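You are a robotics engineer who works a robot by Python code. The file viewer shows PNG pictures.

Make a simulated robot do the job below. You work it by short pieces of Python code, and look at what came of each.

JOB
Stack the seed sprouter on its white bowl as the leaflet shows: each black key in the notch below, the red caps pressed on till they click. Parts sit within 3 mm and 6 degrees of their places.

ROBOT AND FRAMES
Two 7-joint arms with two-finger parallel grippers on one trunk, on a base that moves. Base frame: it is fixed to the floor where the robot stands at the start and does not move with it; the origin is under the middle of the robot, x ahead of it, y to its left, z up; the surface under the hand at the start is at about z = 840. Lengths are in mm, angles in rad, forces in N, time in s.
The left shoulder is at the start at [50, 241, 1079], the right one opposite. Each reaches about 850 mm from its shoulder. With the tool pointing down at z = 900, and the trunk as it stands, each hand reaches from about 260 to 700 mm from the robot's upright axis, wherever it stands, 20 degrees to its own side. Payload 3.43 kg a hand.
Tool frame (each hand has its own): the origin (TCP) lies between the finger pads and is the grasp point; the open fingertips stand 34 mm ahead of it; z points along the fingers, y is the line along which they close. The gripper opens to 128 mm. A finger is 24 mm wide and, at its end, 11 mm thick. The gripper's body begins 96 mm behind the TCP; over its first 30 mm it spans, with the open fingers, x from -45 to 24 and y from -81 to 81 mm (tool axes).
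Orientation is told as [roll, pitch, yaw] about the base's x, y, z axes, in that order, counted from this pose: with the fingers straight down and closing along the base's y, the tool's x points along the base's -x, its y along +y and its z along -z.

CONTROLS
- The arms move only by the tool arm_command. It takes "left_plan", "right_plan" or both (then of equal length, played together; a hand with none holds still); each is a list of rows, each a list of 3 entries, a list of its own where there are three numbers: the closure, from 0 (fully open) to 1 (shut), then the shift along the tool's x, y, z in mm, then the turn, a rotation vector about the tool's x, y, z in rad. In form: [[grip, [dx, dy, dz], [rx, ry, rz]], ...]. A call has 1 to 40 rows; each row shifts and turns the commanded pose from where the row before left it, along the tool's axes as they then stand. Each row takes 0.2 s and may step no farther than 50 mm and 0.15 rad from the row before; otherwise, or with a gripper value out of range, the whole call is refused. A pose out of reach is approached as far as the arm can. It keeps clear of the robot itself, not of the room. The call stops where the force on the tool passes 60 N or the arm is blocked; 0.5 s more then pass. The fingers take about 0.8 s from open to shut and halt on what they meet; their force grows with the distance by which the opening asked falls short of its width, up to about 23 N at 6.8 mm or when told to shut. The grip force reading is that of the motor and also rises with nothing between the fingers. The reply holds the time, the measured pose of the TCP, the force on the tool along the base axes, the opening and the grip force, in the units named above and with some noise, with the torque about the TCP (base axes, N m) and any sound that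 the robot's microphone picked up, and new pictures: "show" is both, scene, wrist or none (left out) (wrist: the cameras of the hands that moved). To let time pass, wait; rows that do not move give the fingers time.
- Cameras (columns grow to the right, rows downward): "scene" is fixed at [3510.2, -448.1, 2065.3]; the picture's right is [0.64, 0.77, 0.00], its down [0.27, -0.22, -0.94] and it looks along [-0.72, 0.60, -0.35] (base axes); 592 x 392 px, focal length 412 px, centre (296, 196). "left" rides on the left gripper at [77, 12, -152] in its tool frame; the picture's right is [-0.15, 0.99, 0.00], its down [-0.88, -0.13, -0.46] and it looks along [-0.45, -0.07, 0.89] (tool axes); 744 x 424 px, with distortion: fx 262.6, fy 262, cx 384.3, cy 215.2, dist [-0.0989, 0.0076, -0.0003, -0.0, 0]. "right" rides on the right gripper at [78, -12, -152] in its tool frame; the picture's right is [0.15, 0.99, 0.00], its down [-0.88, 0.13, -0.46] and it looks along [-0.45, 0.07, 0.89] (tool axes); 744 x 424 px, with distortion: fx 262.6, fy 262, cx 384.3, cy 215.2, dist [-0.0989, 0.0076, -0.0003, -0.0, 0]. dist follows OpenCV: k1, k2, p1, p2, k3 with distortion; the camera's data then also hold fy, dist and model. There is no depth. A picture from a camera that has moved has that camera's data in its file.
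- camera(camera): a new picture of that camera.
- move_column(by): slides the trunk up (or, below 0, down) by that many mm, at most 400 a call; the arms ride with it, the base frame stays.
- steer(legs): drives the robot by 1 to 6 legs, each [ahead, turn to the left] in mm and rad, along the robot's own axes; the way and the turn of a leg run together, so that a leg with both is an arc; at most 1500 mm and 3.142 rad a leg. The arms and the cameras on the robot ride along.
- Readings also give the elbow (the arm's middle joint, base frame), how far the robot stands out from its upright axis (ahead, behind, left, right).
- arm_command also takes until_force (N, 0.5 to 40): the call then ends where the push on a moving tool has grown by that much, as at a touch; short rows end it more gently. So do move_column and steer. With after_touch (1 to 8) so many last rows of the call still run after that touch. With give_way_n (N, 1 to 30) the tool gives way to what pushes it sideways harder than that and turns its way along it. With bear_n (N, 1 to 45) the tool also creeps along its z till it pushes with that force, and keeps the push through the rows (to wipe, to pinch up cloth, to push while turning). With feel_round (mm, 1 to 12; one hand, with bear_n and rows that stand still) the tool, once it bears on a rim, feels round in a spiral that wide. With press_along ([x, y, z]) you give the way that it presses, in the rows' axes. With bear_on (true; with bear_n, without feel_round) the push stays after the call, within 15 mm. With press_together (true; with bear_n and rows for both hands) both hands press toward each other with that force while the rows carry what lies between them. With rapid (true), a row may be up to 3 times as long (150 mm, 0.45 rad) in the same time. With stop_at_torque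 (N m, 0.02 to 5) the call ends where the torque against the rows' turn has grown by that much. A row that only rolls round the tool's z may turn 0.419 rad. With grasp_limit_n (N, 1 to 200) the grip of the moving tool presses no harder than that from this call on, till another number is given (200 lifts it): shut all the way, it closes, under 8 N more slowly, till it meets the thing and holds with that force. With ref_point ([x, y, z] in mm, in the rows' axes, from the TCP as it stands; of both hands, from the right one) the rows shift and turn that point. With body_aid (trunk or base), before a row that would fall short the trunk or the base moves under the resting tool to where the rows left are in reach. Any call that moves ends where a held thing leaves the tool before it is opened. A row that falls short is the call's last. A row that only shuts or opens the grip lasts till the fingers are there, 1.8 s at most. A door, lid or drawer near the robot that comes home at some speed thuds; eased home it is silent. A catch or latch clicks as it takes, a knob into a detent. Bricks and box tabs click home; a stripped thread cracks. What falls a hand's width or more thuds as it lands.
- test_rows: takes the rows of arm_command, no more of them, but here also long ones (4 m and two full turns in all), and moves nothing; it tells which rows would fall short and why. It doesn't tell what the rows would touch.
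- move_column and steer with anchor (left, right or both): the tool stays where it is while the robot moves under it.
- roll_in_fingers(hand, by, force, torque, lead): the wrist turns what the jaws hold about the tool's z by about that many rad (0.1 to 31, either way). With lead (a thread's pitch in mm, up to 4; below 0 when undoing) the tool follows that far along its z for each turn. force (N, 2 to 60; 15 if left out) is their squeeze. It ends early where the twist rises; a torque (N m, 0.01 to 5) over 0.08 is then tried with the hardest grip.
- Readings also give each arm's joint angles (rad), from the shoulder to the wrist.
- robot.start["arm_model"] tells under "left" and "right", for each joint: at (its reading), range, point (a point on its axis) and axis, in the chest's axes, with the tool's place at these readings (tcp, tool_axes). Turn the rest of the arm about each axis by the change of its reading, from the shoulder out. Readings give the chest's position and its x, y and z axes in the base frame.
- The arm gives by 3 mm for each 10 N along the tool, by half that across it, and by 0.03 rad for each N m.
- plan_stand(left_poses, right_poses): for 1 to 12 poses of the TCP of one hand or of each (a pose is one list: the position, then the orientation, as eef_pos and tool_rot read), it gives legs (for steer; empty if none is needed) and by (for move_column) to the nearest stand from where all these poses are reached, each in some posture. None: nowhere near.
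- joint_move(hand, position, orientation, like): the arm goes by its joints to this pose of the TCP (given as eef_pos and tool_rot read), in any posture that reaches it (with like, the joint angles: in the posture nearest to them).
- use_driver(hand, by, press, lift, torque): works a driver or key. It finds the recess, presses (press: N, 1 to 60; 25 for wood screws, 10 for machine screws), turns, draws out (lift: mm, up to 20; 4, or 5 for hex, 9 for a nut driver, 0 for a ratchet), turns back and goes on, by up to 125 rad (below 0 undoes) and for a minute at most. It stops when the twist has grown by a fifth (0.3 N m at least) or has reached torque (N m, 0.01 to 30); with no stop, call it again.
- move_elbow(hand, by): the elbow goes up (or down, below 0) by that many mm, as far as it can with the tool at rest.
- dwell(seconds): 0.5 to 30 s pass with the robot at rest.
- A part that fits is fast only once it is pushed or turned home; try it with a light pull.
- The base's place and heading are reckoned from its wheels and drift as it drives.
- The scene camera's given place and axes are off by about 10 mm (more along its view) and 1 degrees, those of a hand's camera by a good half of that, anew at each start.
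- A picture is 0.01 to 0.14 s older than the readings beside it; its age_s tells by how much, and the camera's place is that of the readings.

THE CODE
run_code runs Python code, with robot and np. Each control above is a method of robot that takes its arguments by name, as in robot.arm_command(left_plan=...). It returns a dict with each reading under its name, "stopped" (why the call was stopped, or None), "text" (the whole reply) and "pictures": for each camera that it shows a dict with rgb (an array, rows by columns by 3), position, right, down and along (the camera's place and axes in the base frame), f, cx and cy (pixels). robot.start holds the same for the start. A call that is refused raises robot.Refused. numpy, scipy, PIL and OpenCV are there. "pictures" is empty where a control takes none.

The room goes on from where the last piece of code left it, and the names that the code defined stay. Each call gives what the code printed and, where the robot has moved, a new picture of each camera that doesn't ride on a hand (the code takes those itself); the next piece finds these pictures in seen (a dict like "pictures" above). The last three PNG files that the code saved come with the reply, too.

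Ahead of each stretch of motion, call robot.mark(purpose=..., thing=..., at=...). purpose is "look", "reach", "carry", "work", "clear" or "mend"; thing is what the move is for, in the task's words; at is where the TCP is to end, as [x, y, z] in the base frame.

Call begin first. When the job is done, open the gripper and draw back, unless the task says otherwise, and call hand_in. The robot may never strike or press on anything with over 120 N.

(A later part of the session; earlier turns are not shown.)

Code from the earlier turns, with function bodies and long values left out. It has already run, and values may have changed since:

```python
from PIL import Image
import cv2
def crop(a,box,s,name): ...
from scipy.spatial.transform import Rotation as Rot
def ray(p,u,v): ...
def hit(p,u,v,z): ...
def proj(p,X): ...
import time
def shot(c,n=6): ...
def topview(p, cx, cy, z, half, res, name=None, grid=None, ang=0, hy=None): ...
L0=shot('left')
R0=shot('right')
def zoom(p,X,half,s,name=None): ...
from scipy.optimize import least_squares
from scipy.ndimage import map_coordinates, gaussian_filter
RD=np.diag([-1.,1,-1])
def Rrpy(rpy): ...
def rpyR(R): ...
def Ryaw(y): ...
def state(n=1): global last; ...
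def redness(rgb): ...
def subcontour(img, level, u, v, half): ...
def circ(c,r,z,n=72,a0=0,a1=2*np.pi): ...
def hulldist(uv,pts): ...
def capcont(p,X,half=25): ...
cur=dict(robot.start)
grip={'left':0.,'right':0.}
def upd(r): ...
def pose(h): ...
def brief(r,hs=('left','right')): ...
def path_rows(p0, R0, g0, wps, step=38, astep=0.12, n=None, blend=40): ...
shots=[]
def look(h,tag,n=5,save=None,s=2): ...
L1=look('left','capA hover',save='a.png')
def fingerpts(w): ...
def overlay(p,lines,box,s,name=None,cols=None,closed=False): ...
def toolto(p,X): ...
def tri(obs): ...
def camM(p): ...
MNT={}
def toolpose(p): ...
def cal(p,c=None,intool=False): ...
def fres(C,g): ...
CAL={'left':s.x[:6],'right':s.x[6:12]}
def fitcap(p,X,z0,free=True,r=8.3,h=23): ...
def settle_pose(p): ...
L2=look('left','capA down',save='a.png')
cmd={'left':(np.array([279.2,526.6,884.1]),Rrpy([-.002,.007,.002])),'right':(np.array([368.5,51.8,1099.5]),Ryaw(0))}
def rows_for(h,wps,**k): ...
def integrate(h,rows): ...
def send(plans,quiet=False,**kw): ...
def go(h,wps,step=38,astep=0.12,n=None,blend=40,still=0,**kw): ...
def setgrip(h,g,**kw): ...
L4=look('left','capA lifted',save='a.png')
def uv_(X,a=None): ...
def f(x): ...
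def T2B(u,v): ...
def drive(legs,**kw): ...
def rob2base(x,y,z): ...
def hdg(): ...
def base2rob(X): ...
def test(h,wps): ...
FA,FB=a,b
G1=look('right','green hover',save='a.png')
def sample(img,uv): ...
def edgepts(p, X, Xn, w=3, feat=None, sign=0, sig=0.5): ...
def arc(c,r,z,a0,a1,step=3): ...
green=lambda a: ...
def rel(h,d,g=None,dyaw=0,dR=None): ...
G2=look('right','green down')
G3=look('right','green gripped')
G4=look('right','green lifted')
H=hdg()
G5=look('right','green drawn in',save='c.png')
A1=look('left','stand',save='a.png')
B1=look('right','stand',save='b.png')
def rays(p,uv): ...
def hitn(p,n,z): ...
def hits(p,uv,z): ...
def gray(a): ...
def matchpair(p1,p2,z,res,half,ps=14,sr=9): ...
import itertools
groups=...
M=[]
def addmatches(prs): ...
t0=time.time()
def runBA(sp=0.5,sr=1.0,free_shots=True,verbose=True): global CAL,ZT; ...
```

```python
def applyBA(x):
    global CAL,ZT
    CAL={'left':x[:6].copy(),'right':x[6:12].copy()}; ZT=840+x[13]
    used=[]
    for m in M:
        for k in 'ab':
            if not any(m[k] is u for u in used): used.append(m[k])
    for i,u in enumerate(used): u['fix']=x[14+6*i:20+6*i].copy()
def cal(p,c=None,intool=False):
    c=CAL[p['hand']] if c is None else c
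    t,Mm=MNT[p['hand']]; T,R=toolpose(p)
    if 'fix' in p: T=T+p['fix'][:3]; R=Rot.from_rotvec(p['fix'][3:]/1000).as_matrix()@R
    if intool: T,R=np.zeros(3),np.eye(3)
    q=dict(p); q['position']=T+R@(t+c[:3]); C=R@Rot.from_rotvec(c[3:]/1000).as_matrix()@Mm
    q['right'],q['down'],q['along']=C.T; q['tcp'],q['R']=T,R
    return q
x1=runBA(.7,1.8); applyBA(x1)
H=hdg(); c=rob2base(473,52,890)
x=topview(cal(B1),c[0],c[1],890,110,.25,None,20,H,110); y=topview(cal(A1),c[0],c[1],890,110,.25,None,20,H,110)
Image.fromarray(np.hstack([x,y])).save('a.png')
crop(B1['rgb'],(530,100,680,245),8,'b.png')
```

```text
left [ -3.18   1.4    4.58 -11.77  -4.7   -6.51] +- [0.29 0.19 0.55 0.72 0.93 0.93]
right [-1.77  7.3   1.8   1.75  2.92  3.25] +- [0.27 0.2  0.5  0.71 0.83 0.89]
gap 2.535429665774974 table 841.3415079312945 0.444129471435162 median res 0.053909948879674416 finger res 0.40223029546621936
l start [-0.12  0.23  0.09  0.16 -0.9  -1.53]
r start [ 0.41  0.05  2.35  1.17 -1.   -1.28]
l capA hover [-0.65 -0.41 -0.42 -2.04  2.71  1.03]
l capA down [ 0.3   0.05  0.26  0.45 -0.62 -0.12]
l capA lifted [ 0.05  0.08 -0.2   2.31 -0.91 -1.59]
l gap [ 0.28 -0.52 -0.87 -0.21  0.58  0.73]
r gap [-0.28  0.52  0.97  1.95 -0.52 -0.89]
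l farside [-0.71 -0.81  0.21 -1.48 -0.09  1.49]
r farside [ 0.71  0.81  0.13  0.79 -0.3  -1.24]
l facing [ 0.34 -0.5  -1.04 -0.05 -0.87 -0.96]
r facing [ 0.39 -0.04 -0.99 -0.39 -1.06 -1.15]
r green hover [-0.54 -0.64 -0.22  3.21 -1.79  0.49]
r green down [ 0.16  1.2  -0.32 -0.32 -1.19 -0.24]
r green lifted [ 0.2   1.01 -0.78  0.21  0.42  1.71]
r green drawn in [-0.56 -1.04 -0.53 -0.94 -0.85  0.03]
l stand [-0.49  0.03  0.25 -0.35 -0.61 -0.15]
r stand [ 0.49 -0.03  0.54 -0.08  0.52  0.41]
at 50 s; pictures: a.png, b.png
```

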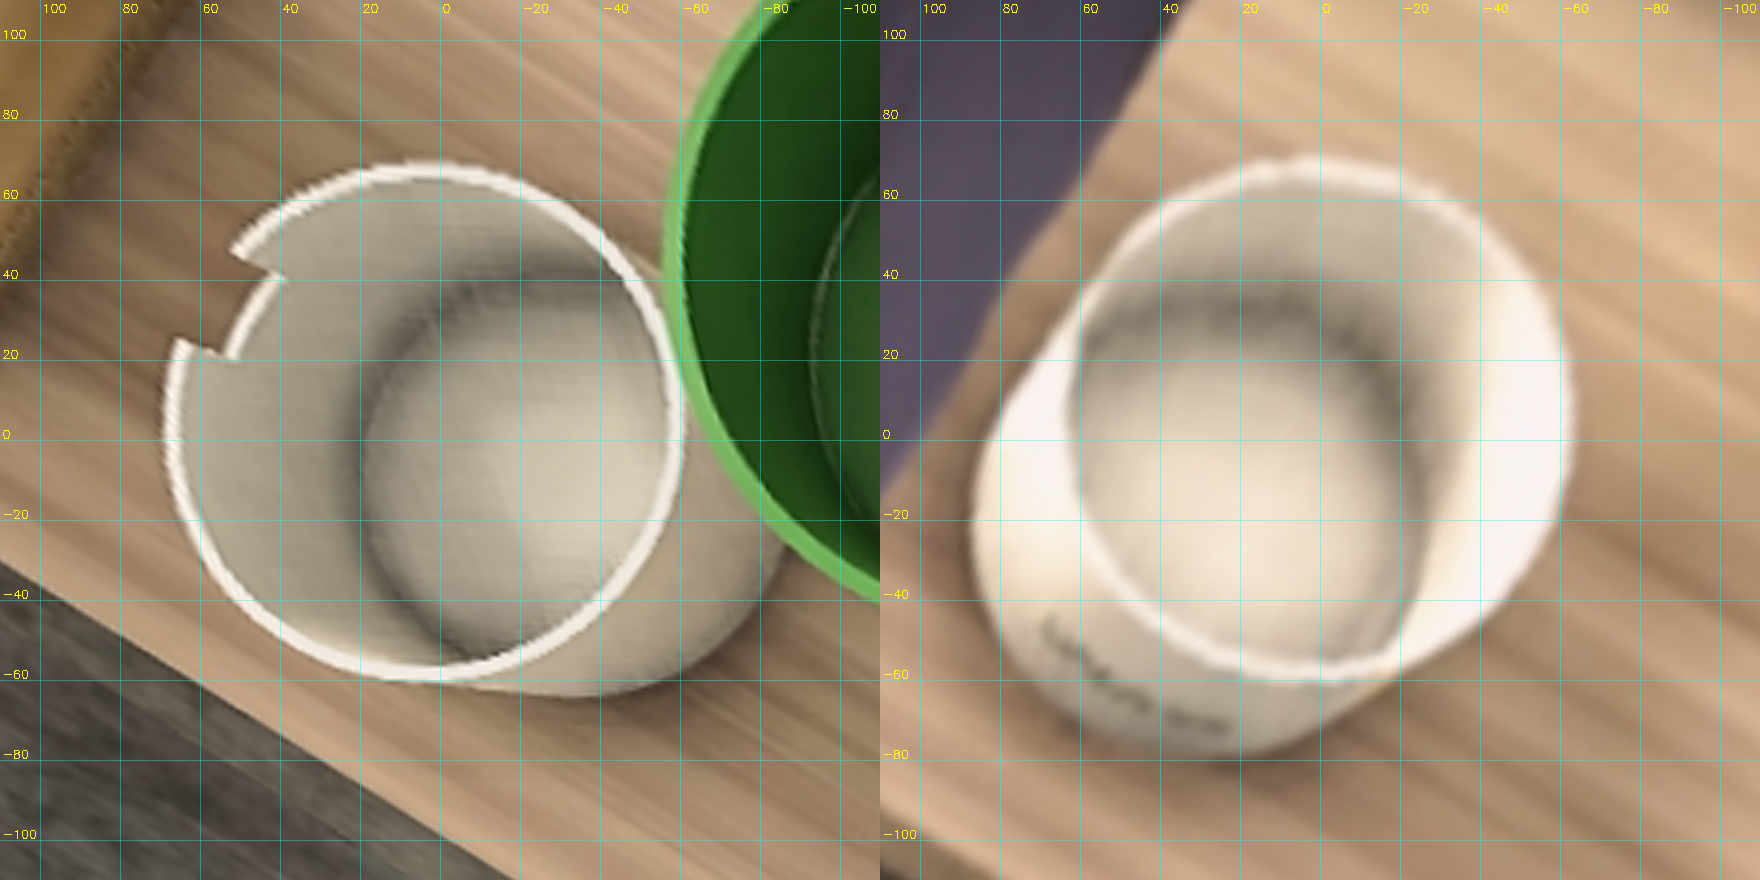

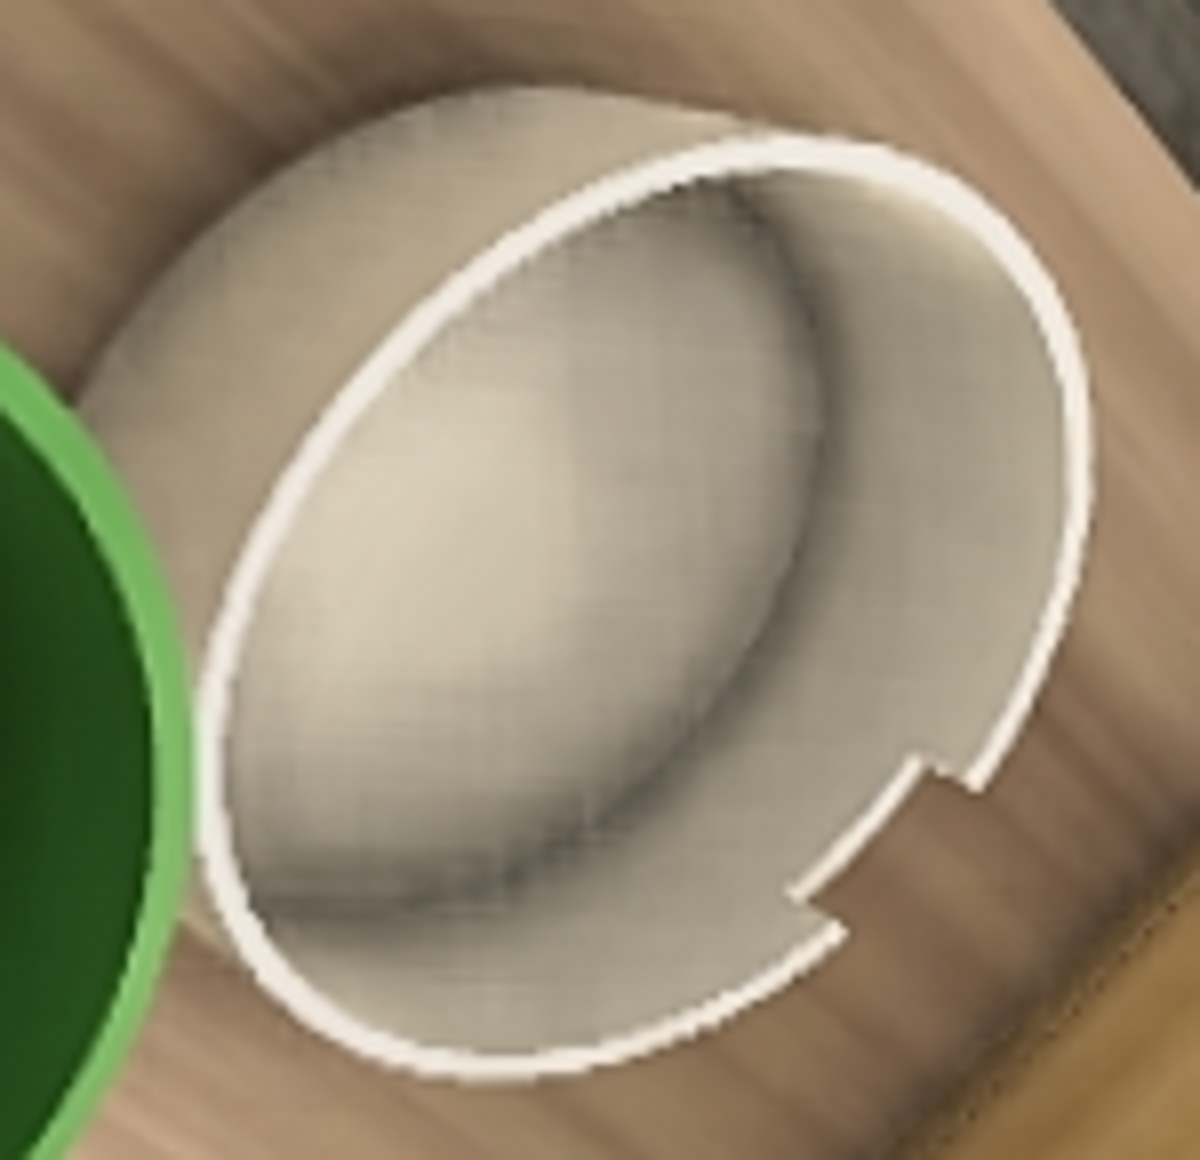

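```python
bright=lambda a:a.mean(2)
def rimpts(q,c,r,z,arcs,base_ang,feat,sign,w=2.0):
    o=[]
    for a0,a1 in arcs:
        X=arc(c,r,z,a0+base_ang,a1+base_ang); Xn=arc(c,r+2,z,a0+base_ang,a1+base_ang)
        uv,g=edgepts(q,X,Xn,w=w,feat=feat,sign=sign); o.append(uv[g>.25*np.median(g)])
    return np.vstack(o)
Hd=np.degrees(H); qB,qA=cal(B1),cal(A1)
x=np.r_[rob2base(478,55,891)[:3],65,61.5]
for it in range(2):
    obs=[(qB,rimpts(qB,x,x[3],x[2],[(78,255),(295,402)],Hd,bright,-1),3),(qB,rimpts(qB,x,x[4],x[2],[(78,402)],Hd,bright,1),4),
         (qA,rimpts(qA,x,x[3],x[2],[(-140,35)],Hd,lambda a:a[...,2],-1),3),(qA,rimpts(qA,x,x[4],x[2],[(85,200)],Hd,bright,1),4)]
    f=lambda x: np.concatenate([np.linalg.norm(hits(q,uv,x[2])[:,:2]-x[:2],axis=1)-x[k] for q,uv,k in obs])
    s=least_squares(f,x,loss='soft_l1',f_scale=.4); x=s.x; print(x,base2rob(x[:3]),np.std(s.fun))
for zz in (890,891,892):
    f=lambda y: np.concatenate([np.linalg.norm(hits(q,uv,zz)[:,:2]-y[:2],axis=1)-y[k-1] for q,uv,k in obs[:2]])
    s=least_squares(f,[x[0],x[1],65,61],loss='soft_l1',f_scale=.4); print(zz,base2rob(s.x[:2]),s.x[2:],np.std(s.fun))
BOWL=x.copy()
def angs(q,c,z,uv,ref=0): 
    P=hits(q,np.array(uv,float),z)[:,:2]-c[:2]; return (np.degrees(np.arctan2(P[:,1],P[:,0]))-ref+180)%360-180,np.linalg.norm(P,axis=1)
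print('notch',angs(qB,x,x[2],np.array([(976,790),(843,930)])/8+[530,100],Hd))
for dz in(9,10,11,12): print(dz,angs(qB,x,x[2]-dz,np.array([(921,757),(791,896)])/8+[530,100],Hd))
# held tray: world frame at the moment it was gripped, with G1/G2 for its height
q1,q2,q3=cal(G1),cal(G2),cal(G3); Y=np.degrees(rpyR(q2['R'])[2])
T=q2['tcp']; x=np.r_[(T+q2['R']@[0,63,0])[:2],885,65,61.5]
gch=lambda a:a[...,1]
for it in range(2):
    obs=[]
    for q in(q1,q2):
        obs+=[(q,rimpts(q,x,x[3],x[2],[(10,165)],Y,green,-1),3),(q,rimpts(q,x,x[4],x[2],[(25,170),(210,260)],Y,gch,1),4)]
    f=lambda x: np.concatenate([np.linalg.norm(hits(q,uv,x[2])[:,:2]-x[:2],axis=1)-x[k] for q,uv,k in obs])
    s=least_squares(f,x,loss='soft_l1',f_scale=.4); x=s.x; print(x,np.std(s.fun),q2['R'].T@(x[:3]-T))
crop(B1['rgb'],(440,110,520,150),18,'a.png')
```

```text
[1480.76   79.98  891.4    64.73   60.73] [477.05  54.65 891.4 ] 0.40285766399485423
[1480.77   79.97  891.38   64.75   60.74] [477.06  54.67 891.38] 0.39853911810736514
890 [477.38  55.98] [64.97 61.1 ] 0.22642643325922335
891 [477.01  55.  ] [64.7  60.84] 0.22547453967395487
892 [476.64  54.02] [64.43 60.59] 0.224522661233066
notch (array([71.38, 48.29]), array([63.83, 62.92]))
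9 (array([71.97, 48.12]), array([62.18, 61.34]))
10 (array([71.92, 48.45]), array([63.45, 62.53]))
11 (array([71.88, 48.78]), array([64.71, 63.73]))
12 (array([71.84, 49.08]), array([65.97, 64.92]))
[1107.53  822.65  884.46   63.97   60.39] 0.36849690344424824 [ 3.18 62.76 10.49]
numpy/_core/fromnumeric.py:3860: RuntimeWarning: Mean of empty slice.
  return _methods._mean(a, axis=axis, dtype=dtype,
numpy/_core/_methods.py:144: RuntimeWarning: invalid value encountered in scalar divide
  ret = ret.dtype.type(ret / rcount)
[1108.48  823.21  885.11   64.27   60.71] 0.12735907109667913 [ 3.71 61.79  9.84]
at 50 s; pictures: a.png
```

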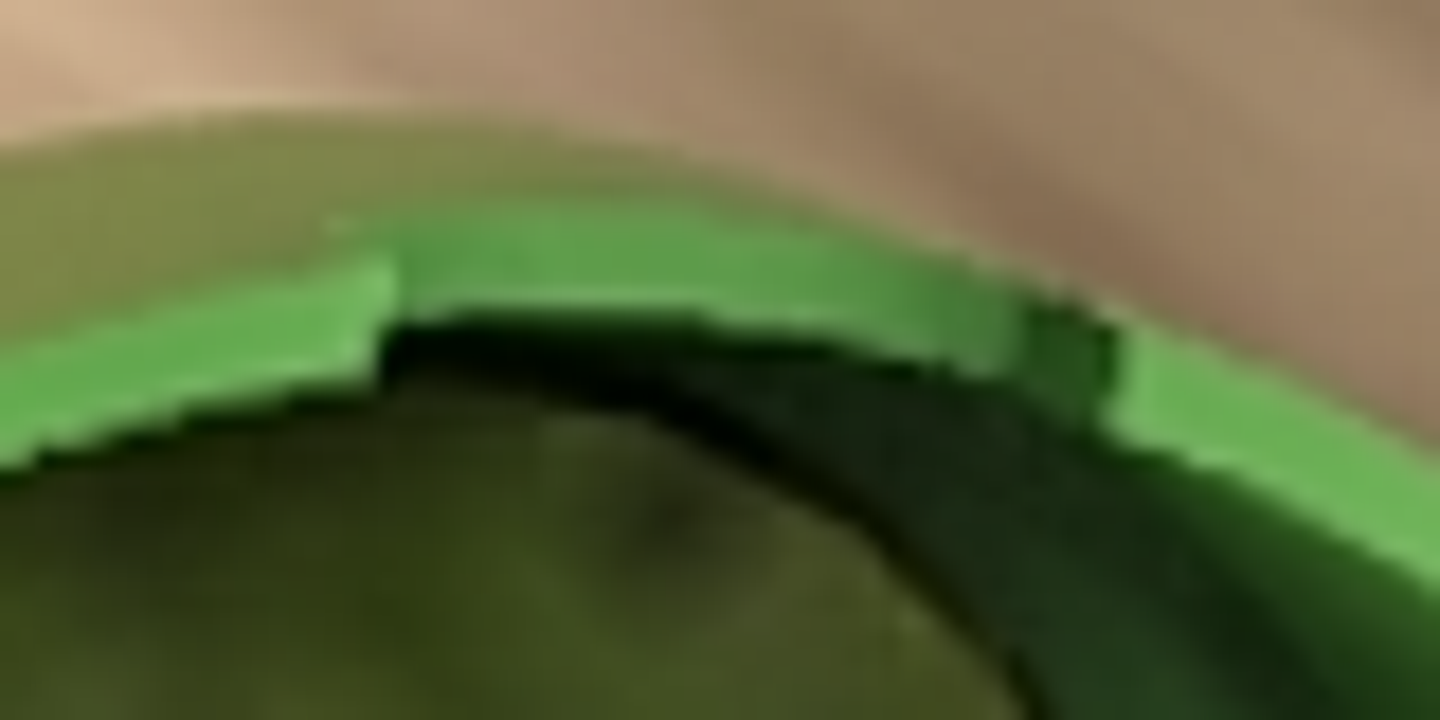

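```python
def inhand(p):
    # camera in a frame that rides with the tool: x forward, y left, z up (tool pointing down), TCP at the origin
    q=cal(p,intool=True)
    for k in('position','right','down','along'): q[k]=RD@q[k]
    return q
RO,RI=64.3,60.7
def fitheld(p,x0,arcs_o,arcs_i,fo,fi,tilt=False,so=-1,si=1):
    q=inhand(p); x=np.array(x0,float)
    for it in range(4):
        obs=[(rimpts(q,x,RO,x[2],arcs_o,0,fo,so,w=2.5),RO),(rimpts(q,x,RI,x[2],arcs_i,0,fi,si,w=2.5),RI)]
        def f(y):
            o=[]
            for uv,r in obs:
                d=rays(q,uv)@camM(q).T; n=np.array([y[3]/1000,y[4]/1000,1]) if tilt else np.array([0,0,1.])
                t=((y[:3]-q['position'])@n)/(d@n); o.append(np.linalg.norm(q['position']+d*t[:,None]-y[:3],axis=1)-r)
            return np.concatenate(o)
        s=least_squares(f,np.r_[x[:3],0,0] if tilt else x[:3],loss='soft_l1',f_scale=.3); x=s.x
    return x,np.std(s.fun),q
for p in(G3,G4,G5,B1):
    print(fitheld(p,[-3,62,-10],[(10,165)],[(25,170),(210,250)],green,gch)[:2],fitheld(p,[-3,62,-10],[(10,165)],[(25,170),(210,250)],green,gch,True)[:2])
HG,_,q=fitheld(B1,[-3,62,-10],[(10,165)],[(25,170),(210,250)],green,gch)
na,nr=angs(q,HG,HG[2],np.array([(392,310),(1112,375)])/18+[440,110],180); print('notch',na,nr)
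for z in(-15,-18,-21,-24): print(z,angs(q,HG,z,[(896.5/2,491/2)]))
print(tri([(cal(G1),360+538/7,95+811/7),(cal(G3),340+434/4,70+704/4)]))
```

```text
(array([-0.15, 62.18, -9.64]), np.float64(0.10557630794864103)) (array([-0.16, 61.79, -9.24,  9.54,  5.16]), np.float64(0.08403605554047902))
(array([-0.15, 62.19, -9.7 ]), np.float64(0.09711990089276461)) (array([ -3.73,  62.97, -12.8 ,  79.58,  92.4 ]), np.float64(1.0272823954333388))
(array([-0.15, 62.17, -9.66]), np.float64(0.09751005965635347)) (array([-0.1 , 61.96, -9.4 ,  4.81, -0.63]), np.float64(0.09181252620999167))
(array([-0.17, 62.14, -9.61]), np.float64(0.11366622134876977)) (array([-0.12, 61.75, -8.95,  8.14,  2.27]), np.float64(0.1039591501146169))
notch [16.6  -6.34] [62.59 62.41]
-15 (array([-6.94]), array([26.02]))
-18 (array([-4.13]), array([27.74]))
-21 (array([-1.65]), array([29.53]))
-24 (array([0.54]), array([31.36]))
(array([1084.68,  837.77,  881.54]), [array([-1.27,  0.4 ]), array([ 1.63, -0.47])])
at 50 s; pictures: none, as the robot has not moved
```

```python
def placepose(c,keydir,held,keyoff,z):
    y=keydir-keyoff; Rz=Rot.from_euler('z',y).as_matrix()
    t=np.r_[c[:2],0]-Rz@[held[0],held[1],0]; t[2]=z; return t,Ryaw(y)
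NOTCH=H+np.radians(60.0)
tp,Rp=placepose(BOWL,NOTCH,HG,np.radians(5.1),958)
print(base2rob(tp),cmd['right'][0]-pose('right')[0],rpyR(cmd['right'][1]))
wps=[(tp+[0,0,20],Rp,1),(tp,Rp,1)]
print(test('right',wps+[(tp-[0,0,25],Rp,1)]))
robot.mark(purpose='carry',thing='green tray',at=(tp-[0,0,21]).tolist())
r=go('right',wps,step=28,astep=.11,blend=20)
B2=look('right','green over bowl',save='a.png');A2=look('left','green over bowl',save='b.png')
print(tp,toolpose(B2)[0],rpyR(Rp)*1000,rpyR(toolpose(B2)[1])*1000)
```

```text
[527.99  19.07 958.  ] [-1.63  1.77  0.5 ] [ 0.    0.   -2.28]
right hand would fall short: row 1, 2, 3 (row 1: joint 7 at its end (1 is at the shoulder); short by 14.0 mm and 0.07 rad; another posture of the arm reaches the last pose; with body_aid the robot looks for a place from which the rows are in reach)
!! resync right [1423.88   54.96  958.  ]
t 52.4 stopped None base [1683.9, 518.1, -2.119] out [589.0, 280.0, 530.0, 298.0] chest [1681.8, 515.6, 1078.9]
right eef_pos=[1415.2, 62.0, 976.1] tool_rot=[-0.005, -0.003, -1.231] wrist_force=[0.1, -0.6, -0.2] wrist_torque=[-0.02, 0.04, -0.02] width=4.0 grip_force=22.8 elbow=[1303.9, 332.1, 1135.9] joint angles=[1.749, 0.028, -1.388, 1.028, -1.518, 1.822, -3.005]
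  > right hand out of reach, approached as far as the arm can: row 11 (row 11: joint 7 at its end (1 is at the shoulder); short by 5.0 mm and 0.035 rad)
  > right joints allow a turn about the tool's z of: [5.934, 0.0]
[1423.88   54.96  958.  ] [1416.1    63.8   975.77] [    0.       0.   -1159.36] [   -5.05    -1.67 -1230.01]
at 52 s; pictures: scene, a.png, b.png
```

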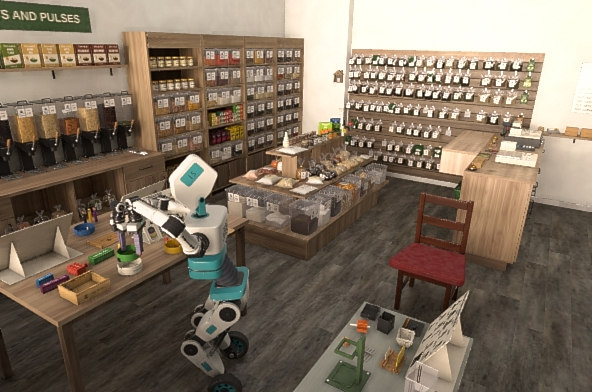

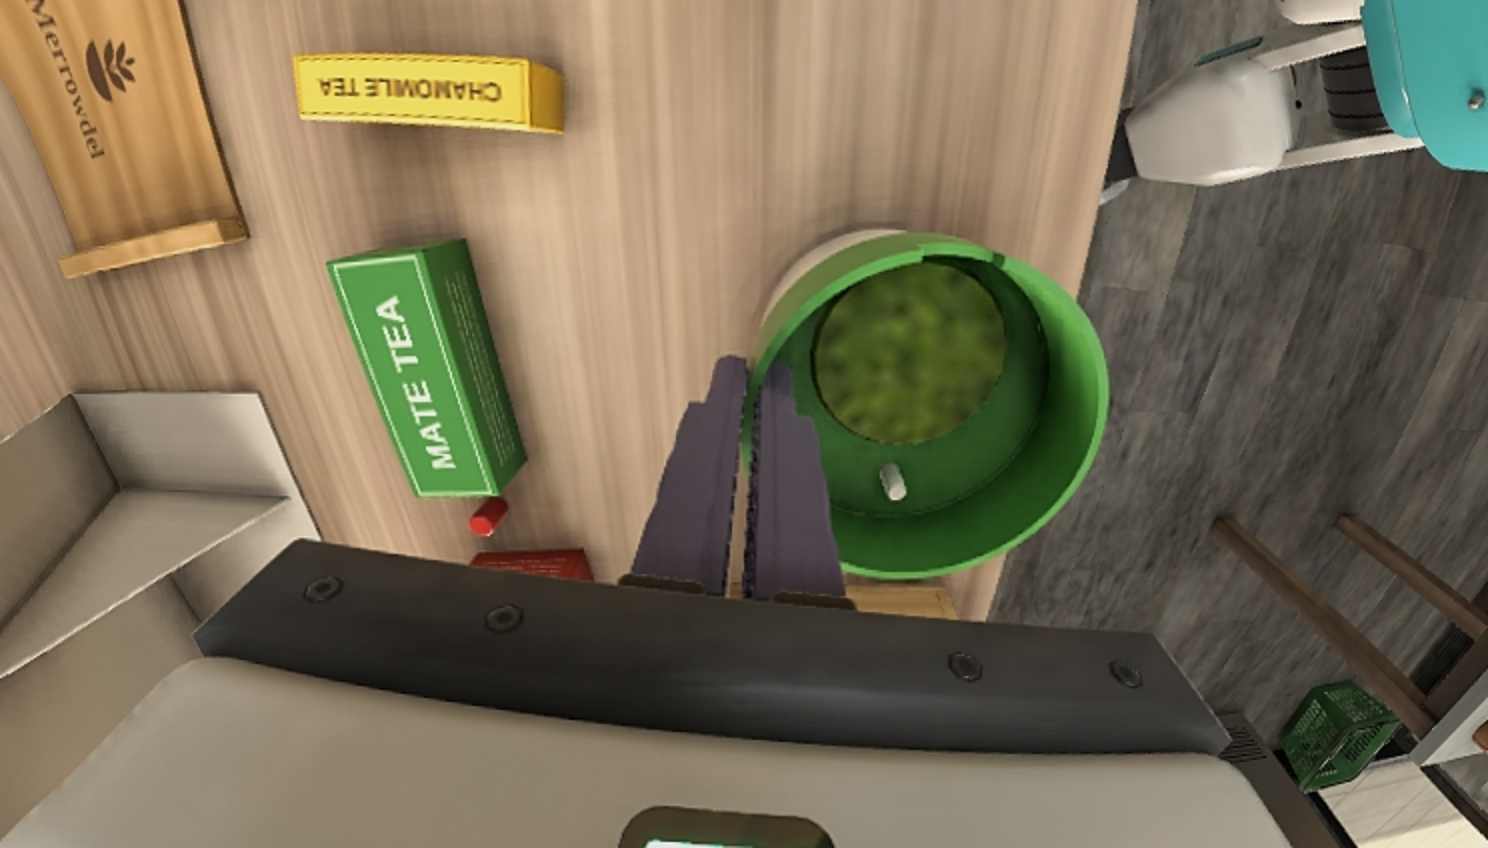

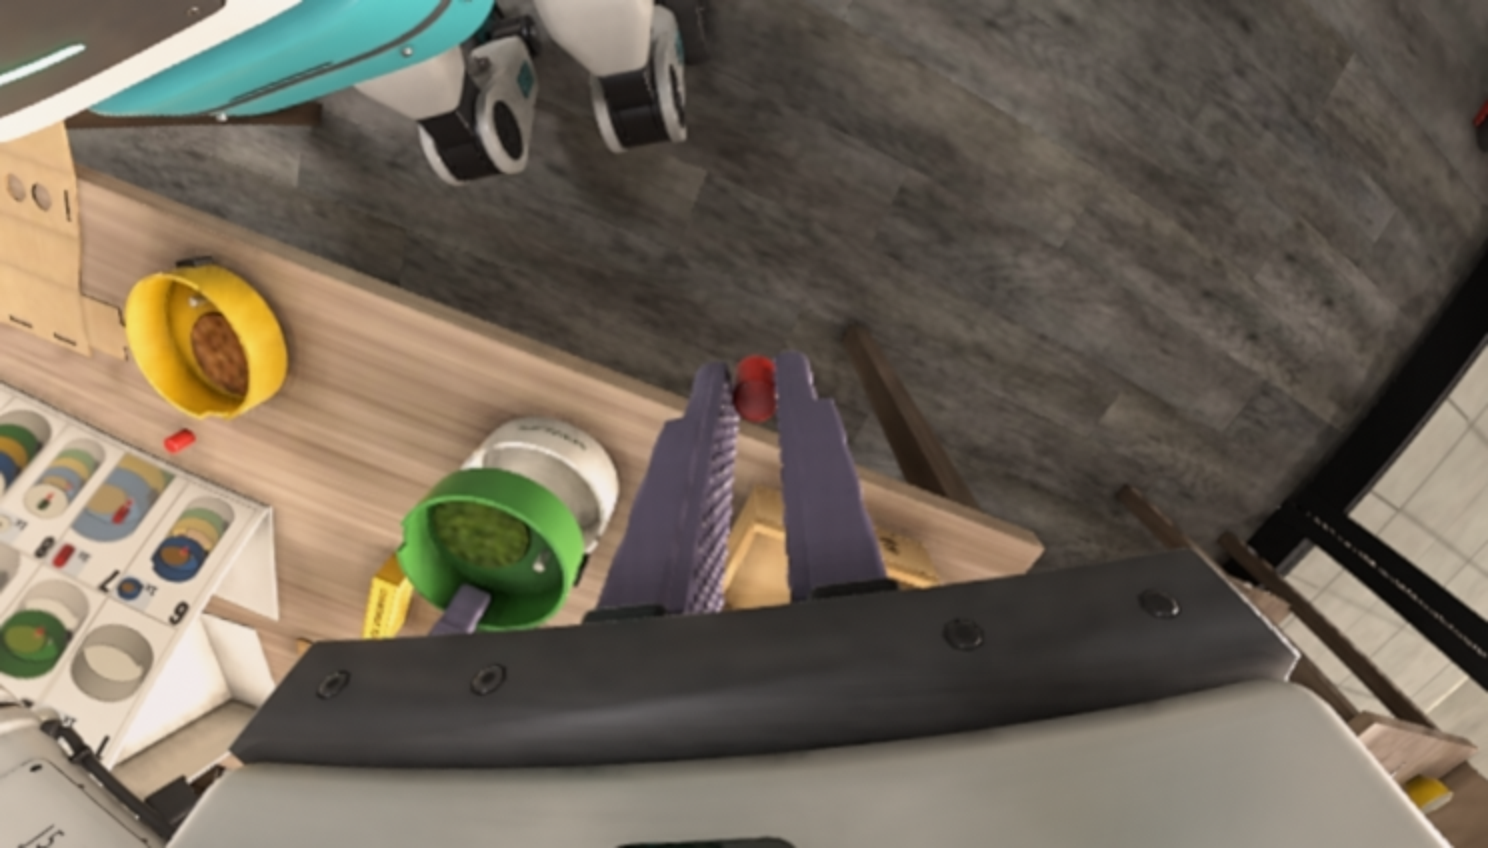

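```python
AM=robot.start['arm_model']
def fk(h,qj):
    m=AM[h]; p=np.array(m['tcp'],float); R=np.array(m['tool_axes'],float).T; el=np.array(m['point'][3],float)
    for i in range(6,-1,-1):
        Q=Rot.from_rotvec(np.array(m['axis'][i])/np.linalg.norm(m['axis'][i])*(qj[i]-m['at'][i])).as_matrix(); o=np.array(m['point'][i])
        p=o+Q@(p-o); R=Q@R
        if i<3: el=o+Q@(el-o)
    return p,R,el
def ik(h,p,R,q0,elz=None):
    rg=np.array(AM[h]['range'])
    def f(q):
        a,B,el=fk(h,q); return np.r_[a-p,Rot.from_matrix(R.T@B).as_rotvec()*300,(q-q0)*.5,[] if elz is None else [(el[2]-elz)*.05]]
    s=least_squares(f,q0); return s.x,np.linalg.norm(s.fun[:6]),fk(h,s.x)[2]
q0=np.array(cur['right_joint angles']); cz=cur['chest position'][2]
print(fk('right',q0)[0]+[0,0,cz],base2rob(pose('right')[0]))
for th in(0,.1,.15,.2):
    Rz=Rot.from_euler('z',-th).as_matrix()
    for elz in(0,55,110):
        print(th,elz,ik('right',Rz@[528,19,937-cz],Ryaw(np.radians(54.9)-th),q0,elz))
```

```text
[524.07   6.67 977.3 ] [526.08   8.1  976.1 ]
0 0 (array([ 1.55, -0.04, -1.16,  1.02, -1.82,  1.9 , -3.09]), np.float64(0.0011022315681706656), array([ 359.26, -211.58,    0.52]))
0 55 (array([ 1.75,  0.01, -1.54,  1.02, -1.44,  1.69, -3.08]), np.float64(0.00036652887196687926), array([ 355.31, -223.97,   54.8 ]))
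0 110 (array([ 1.95, -0.02, -1.92,  1.02, -1.06,  1.49, -3.15]), np.float64(0.0019727108518210914), array([ 339.74, -214.96,  108.99]))
0.1 0 (array([ 1.55,  0.14, -1.2 ,  1.18, -1.74,  1.9 , -2.99]), np.float64(0.0004271928107016302), array([ 359.73, -265.19,    0.33]))
0.1 55 (array([ 1.75,  0.18, -1.54,  1.18, -1.43,  1.69, -2.98]), np.float64(0.0006526180673031382), array([ 353.77, -276.2 ,   54.81]))
0.1 110 (array([ 1.95,  0.15, -1.89,  1.18, -1.13,  1.49, -3.04]), np.float64(0.001118627182382243), array([ 339.56, -268.19,  109.24]))
0.15 0 (array([ 1.55,  0.22, -1.21,  1.26, -1.7 ,  1.9 , -2.94]), np.float64(0.0005767292367388153), array([ 356.64, -290.94,    0.28]))
0.15 55 (array([ 1.75,  0.26, -1.54,  1.26, -1.43,  1.69, -2.94]), np.float64(0.0008644652029469242), array([ 349.79, -301.34,   54.81]))
0.15 110 (array([ 1.96,  0.23, -1.88,  1.26, -1.15,  1.49, -3.  ]), np.float64(0.001090555471927534), array([ 336.03, -293.55,  109.31]))
0.2 0 (array([ 1.55,  0.3 , -1.22,  1.33, -1.68,  1.9 , -2.9 ]), np.float64(0.0007916733188705219), array([ 351.5 , -316.  ,    0.24]))
0.2 55 (array([ 1.75,  0.34, -1.55,  1.33, -1.42,  1.69, -2.9 ]), np.float64(0.0010568294189533649), array([ 343.82, -325.8 ,   54.81]))
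0.2 110 (array([ 1.96,  0.31, -1.88,  1.33, -1.17,  1.49, -2.96]), np.float64(0.0011836579563043266), array([ 330.4 , -318.1 ,  109.35]))
at 52 s; pictures: none, as the robot has not moved
```

```python
cL=cmd['left']; oldL=pose('left'); b0=cur['robot x, y, heading']
r=upd(robot.steer(legs=[[0,0.22]],anchor='right')); brief(r)
cmd['left']=pose('left'); cmd['right']=pose('right')
B3=look('right','turned',save='a.png');A3=look('left','turned',save='b.png')
```

```text
t 55.0 stopped None base [1684.5, 515.6, -1.9] out [572.0, 280.0, 530.0, 406.0] chest [1681.8, 515.4, 1078.8]
left eef_pos=[1839.2, 122.3, 1103.7] tool_rot=[0.001, 0.001, -1.899] wrist_force=[0.4, 0.5, 0.0] wrist_torque=[-0.03, -0.01, 0.0] width=16.1 grip_force=23.0 elbow=[2085.3, 288.0, 1301.3] joint angles=[-0.075, 2.344, 0.62, 1.934, 2.464, -1.658, 0.691]
right eef_pos=[1414.6, 65.5, 975.5] tool_rot=[-0.005, -0.003, -1.232] wrist_force=[0.1, 0.0, -0.3] wrist_torque=[-0.06, 0.03, -0.01] width=4.0 grip_force=23.2 elbow=[1251.1, 303.8, 1127.2] joint angles=[1.724, 0.38, -1.365, 1.358, -1.489, 1.855, -2.812]
at 55 s; pictures: scene, a.png, b.png
```

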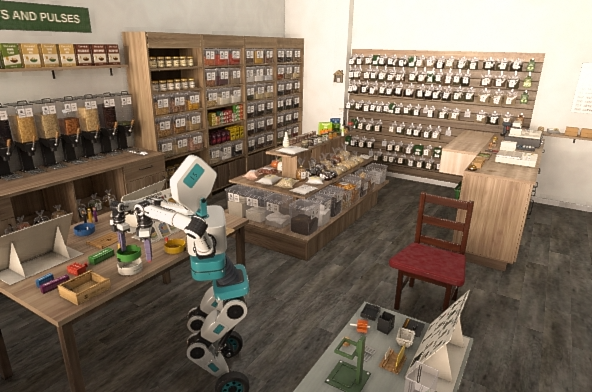

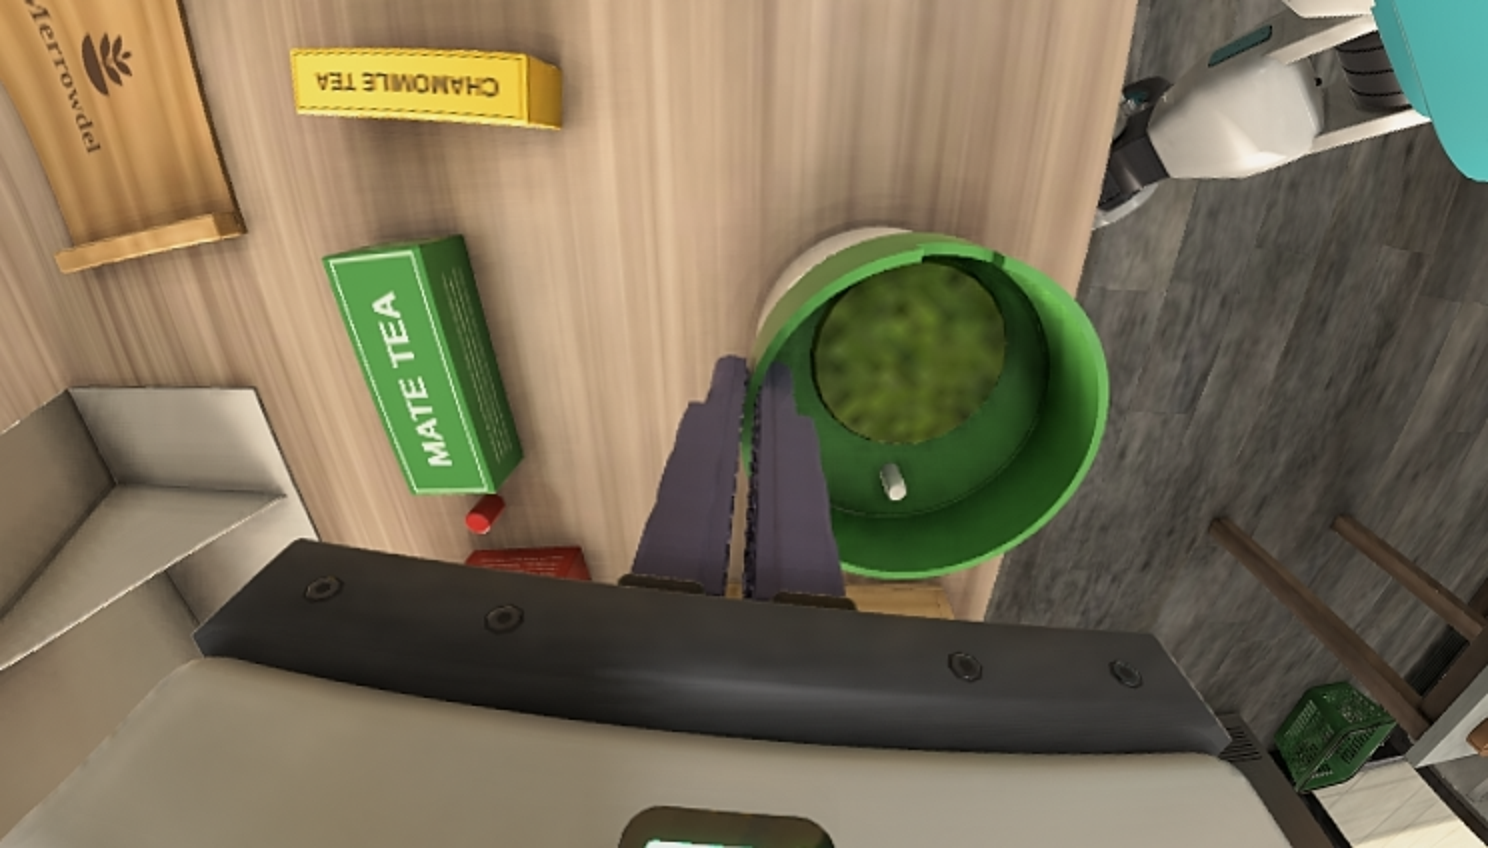

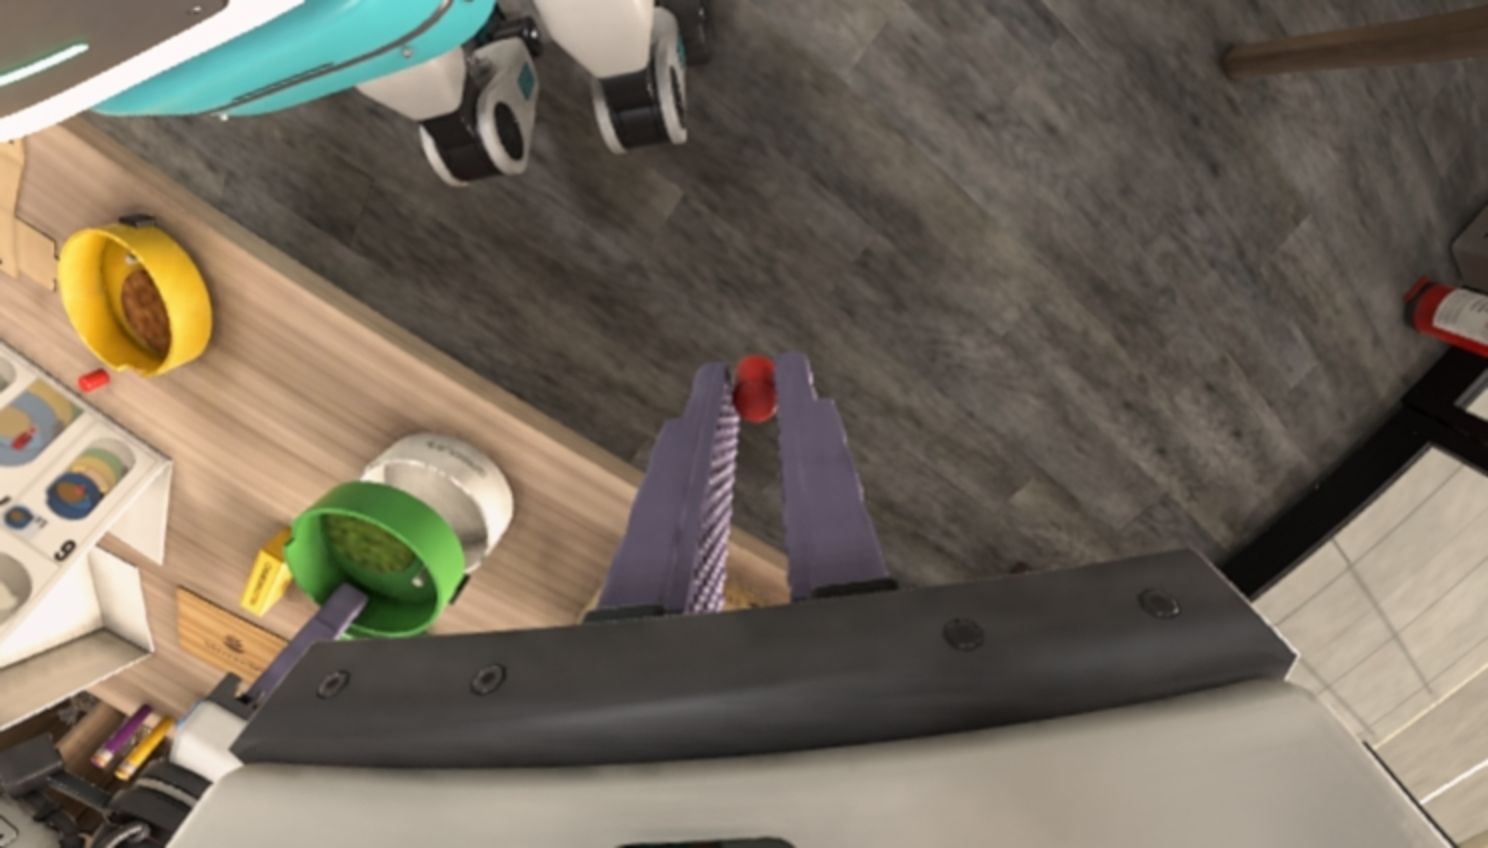

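```python
def register(p,refs,sp=(1,1,1),sr=(2,2,2),init=None,verbose=True,its=1):
    if init is not None: p['fix']=np.array(init,float)
    prior=np.zeros(6) if init is None else np.array(init,float)
    for it in range(its):
        ms=[]
        for rf in refs:
            for z,res,half in((0,5,1600),(ZT,1.2,520)):
                m=matchpair(rf,p,z,res,half)
                if m: m['X']=hitn(cal(rf),m['n1'],z)[:,:2]; ms.append(m)
        def mr(x):
            p['fix']=x; q=cal(p)
            return np.concatenate([np.einsum('nij,nj->ni',m['W'],m['X']-hitn(q,m['n2'],m['z'])[:,:2]).ravel() for m in ms])
        def f(x):
            e=mr(x)/.25; return np.r_[np.sign(e)*np.sqrt(np.log1p(e*e)),(x-prior)/np.r_[sp,sr]]
        s0=least_squares(lambda x:np.r_[mr(x)/.5,(x-prior)/np.r_[sp,sr]],p.get('fix',prior),loss='soft_l1')
        s=least_squares(f,s0.x); e=mr(s.x)
    if verbose: print(p['hand'][0],p['tag'],'fix',s.x,'+-',np.sqrt(np.diag(np.linalg.inv(s.jac.T@s.jac))),'med',round(np.median(abs(e)),3),[(int(m['z']),len(m['W'])) for m in ms])
    p['ms']=ms
    return s.x
register(A2,[A1]); register(B2,[A1,B1]); 
register(A3,[A1,B1,B2],sp=(4,4,1),sr=(2,2,8)); register(B3,[A1,B1,B2,A3],sp=(4,4,1),sr=(2,2,8))
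def checkrim(p,c,arcs_o,arcs_i,fo,fi,ref,ro=64.7,ri=60.7,so=-1,si=1):
    q=cal(p); obs=[]
    if arcs_o: obs.append((rimpts(q,c,ro,c[2],arcs_o,ref,fo,so),ro))
    if arcs_i: obs.append((rimpts(q,c,ri,c[2],arcs_i,ref,fi,si),ri))
    s=least_squares(lambda y:np.concatenate([np.linalg.norm(hits(q,uv,c[2])[:,:2]-y,axis=1)-r for uv,r in obs]),c[:2],loss='soft_l1',f_scale=.3)
    return s.x-c[:2],np.std(s.fun)
for p in (A1,A3): print(checkrim(p,BOWL,[],[(85,200)],None,bright,Hd))
q=cal(B3); print(q['tcp'],rpyR(q['R'])*1000)
ims=[overlay(q,[circ(BOWL,64.4,ZT),circ(BOWL,64.4,BOWL[2])],(360,90,500,200),7,closed=True),overlay(cal(A3),[circ(BOWL,64.4,ZT),circ(BOWL,64.4,BOWL[2])],(140,200,280,310),7,closed=True)]
Image.fromarray(np.hstack(ims)).save('a.png')
```

```text
l green over bowl fix [-0.41  0.06  0.62 -0.2  -0.28 -0.14] +- [0.07 0.08 0.06 0.09 0.08 0.07] med 0.041 [(0, 331), (841, 147)]
r green over bowl fix [ 0.51  0.13  0.16 -1.65 -1.36 -0.78] +- [0.16 0.33 0.25 1.07 0.46 0.66] med 0.154 [(0, 11), (841, 27), (0, 10), (841, 15)]
l turned fix [ 1.66  0.94 -1.37  1.08 -2.49  6.25] +- [0.2  0.16 0.11 0.16 0.15 0.12] med 0.052 [(0, 227), (841, 60), (0, 17), (841, 49), (0, 33), (841, 11)]
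r turned fix [ 3.74 -0.67 -0.33 -1.42 -3.01  6.03] +- [0.04 0.06 0.04 0.13 0.05 0.1 ] med 0.128 [(0, 11), (841, 24), (0, 10), (841, 14), (0, 164), (841, 205), (0, 33), (841, 13)]
(array([ 0.16, -0.81]), np.float64(0.3389692237372803))
(array([ 0.9 , -1.43]), np.float64(0.5910764019859729))
[1417.87   63.42  975.63] [   -2.91    -5.14 -1225.37]
at 55 s; pictures: a.png
```

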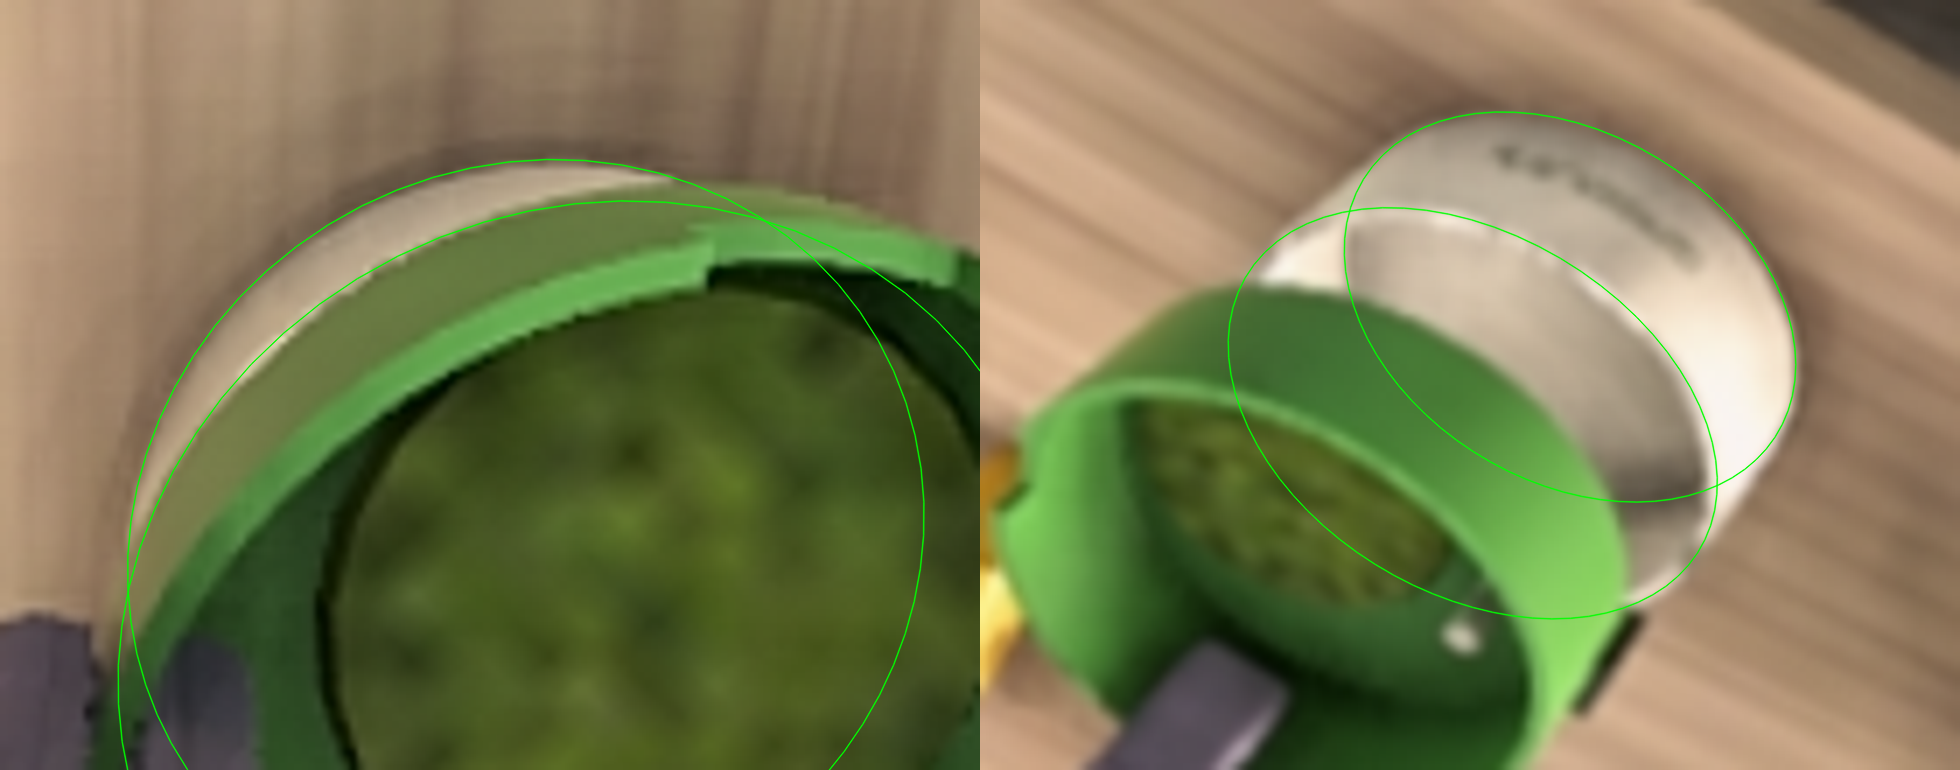

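```python
def toward(h,q,tp,Rp,g=None,rot=1.0):
    # waypoint in commanded terms that takes the registered pose q to (tp,Rp)
    p,R=cmd[h]; d=Rot.from_matrix(Rp@q['R'].T).as_rotvec(); d[:2]*=rot
    return (p+(np.array(tp)-q['tcp']),Rot.from_rotvec(d).as_matrix()@R,grip[h] if g is None else g)
def safe(h,wps):
    t=test(h,wps)
    if 'every row is in reach' not in t: raise RuntimeError(t)
tp,Rp=placepose(BOWL,NOTCH,HG,np.radians(5.1),951)
w=toward('right',cal(B3),tp,Rp)
safe('right',[w,(w[0]-[0,0,20],w[1],1)])
r=go('right',[w],n=4)
B4=look('right','green low');A4=look('left','green low')
register(A4,[A3],init=A3['fix']); register(B4,[B3,B2,B1,A3],init=B3['fix'])
q=cal(B4); print(q['tcp']-tp,(rpyR(q['R'])-rpyR(Rp))*1000)
def trayc(q,held): return q['tcp']+q['R']@RD@held[:3]
c=trayc(q,HG); print('tray centre - bowl',c-BOWL[:3])
ims=[overlay(q,[circ(BOWL,64.4,ZT),circ(BOWL,64.4,BOWL[2])],(360,90,500,200),7,closed=True),overlay(cal(A4),[circ(BOWL,64.4,ZT),circ(BOWL,64.4,BOWL[2]),circ(c,64.3,c[2])],(140,200,280,310),7,closed=True)]
Image.fromarray(np.hstack(ims)).save('a.png')
```

```text
t 56.2 stopped None base [1684.5, 515.6, -1.9] out [581.0, 280.0, 530.0, 398.0] chest [1682.2, 515.1, 1076.4]
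right eef_pos=[1419.0, 56.4, 951.8] tool_rot=[-0.003, 0.003, -1.166] wrist_force=[0.1, 0.5, -0.5] wrist_torque=[-0.01, 0.07, 0.0] width=4.0 grip_force=22.9 elbow=[1254.1, 300.0, 1123.5] joint angles=[1.728, 0.363, -1.449, 1.337, -1.47, 1.778, -2.887]
  > right joints allow a turn about the tool's z of: [5.934, 0.0]
l green low fix [ 1.28  0.87 -1.26  0.77 -2.6   5.94] +- [0.07 0.08 0.06 0.1  0.08 0.07] med 0.042 [(0, 379), (841, 137)]
r green low fix [ 4.73 -2.18 -0.33 -2.23 -2.86  6.  ] +- [0.04 0.06 0.03 0.14 0.05 0.09] med 0.109 [(0, 99), (841, 149), (0, 90), (841, 143), (0, 6), (841, 16), (0, 24), (841, 12)]
[ 0.18 -0.23  0.16] [-0.65 -2.12 -0.16]
tray centre - bowl [ 0.18 -0.26 50.13]
at 56 s; pictures: scene, a.png
```

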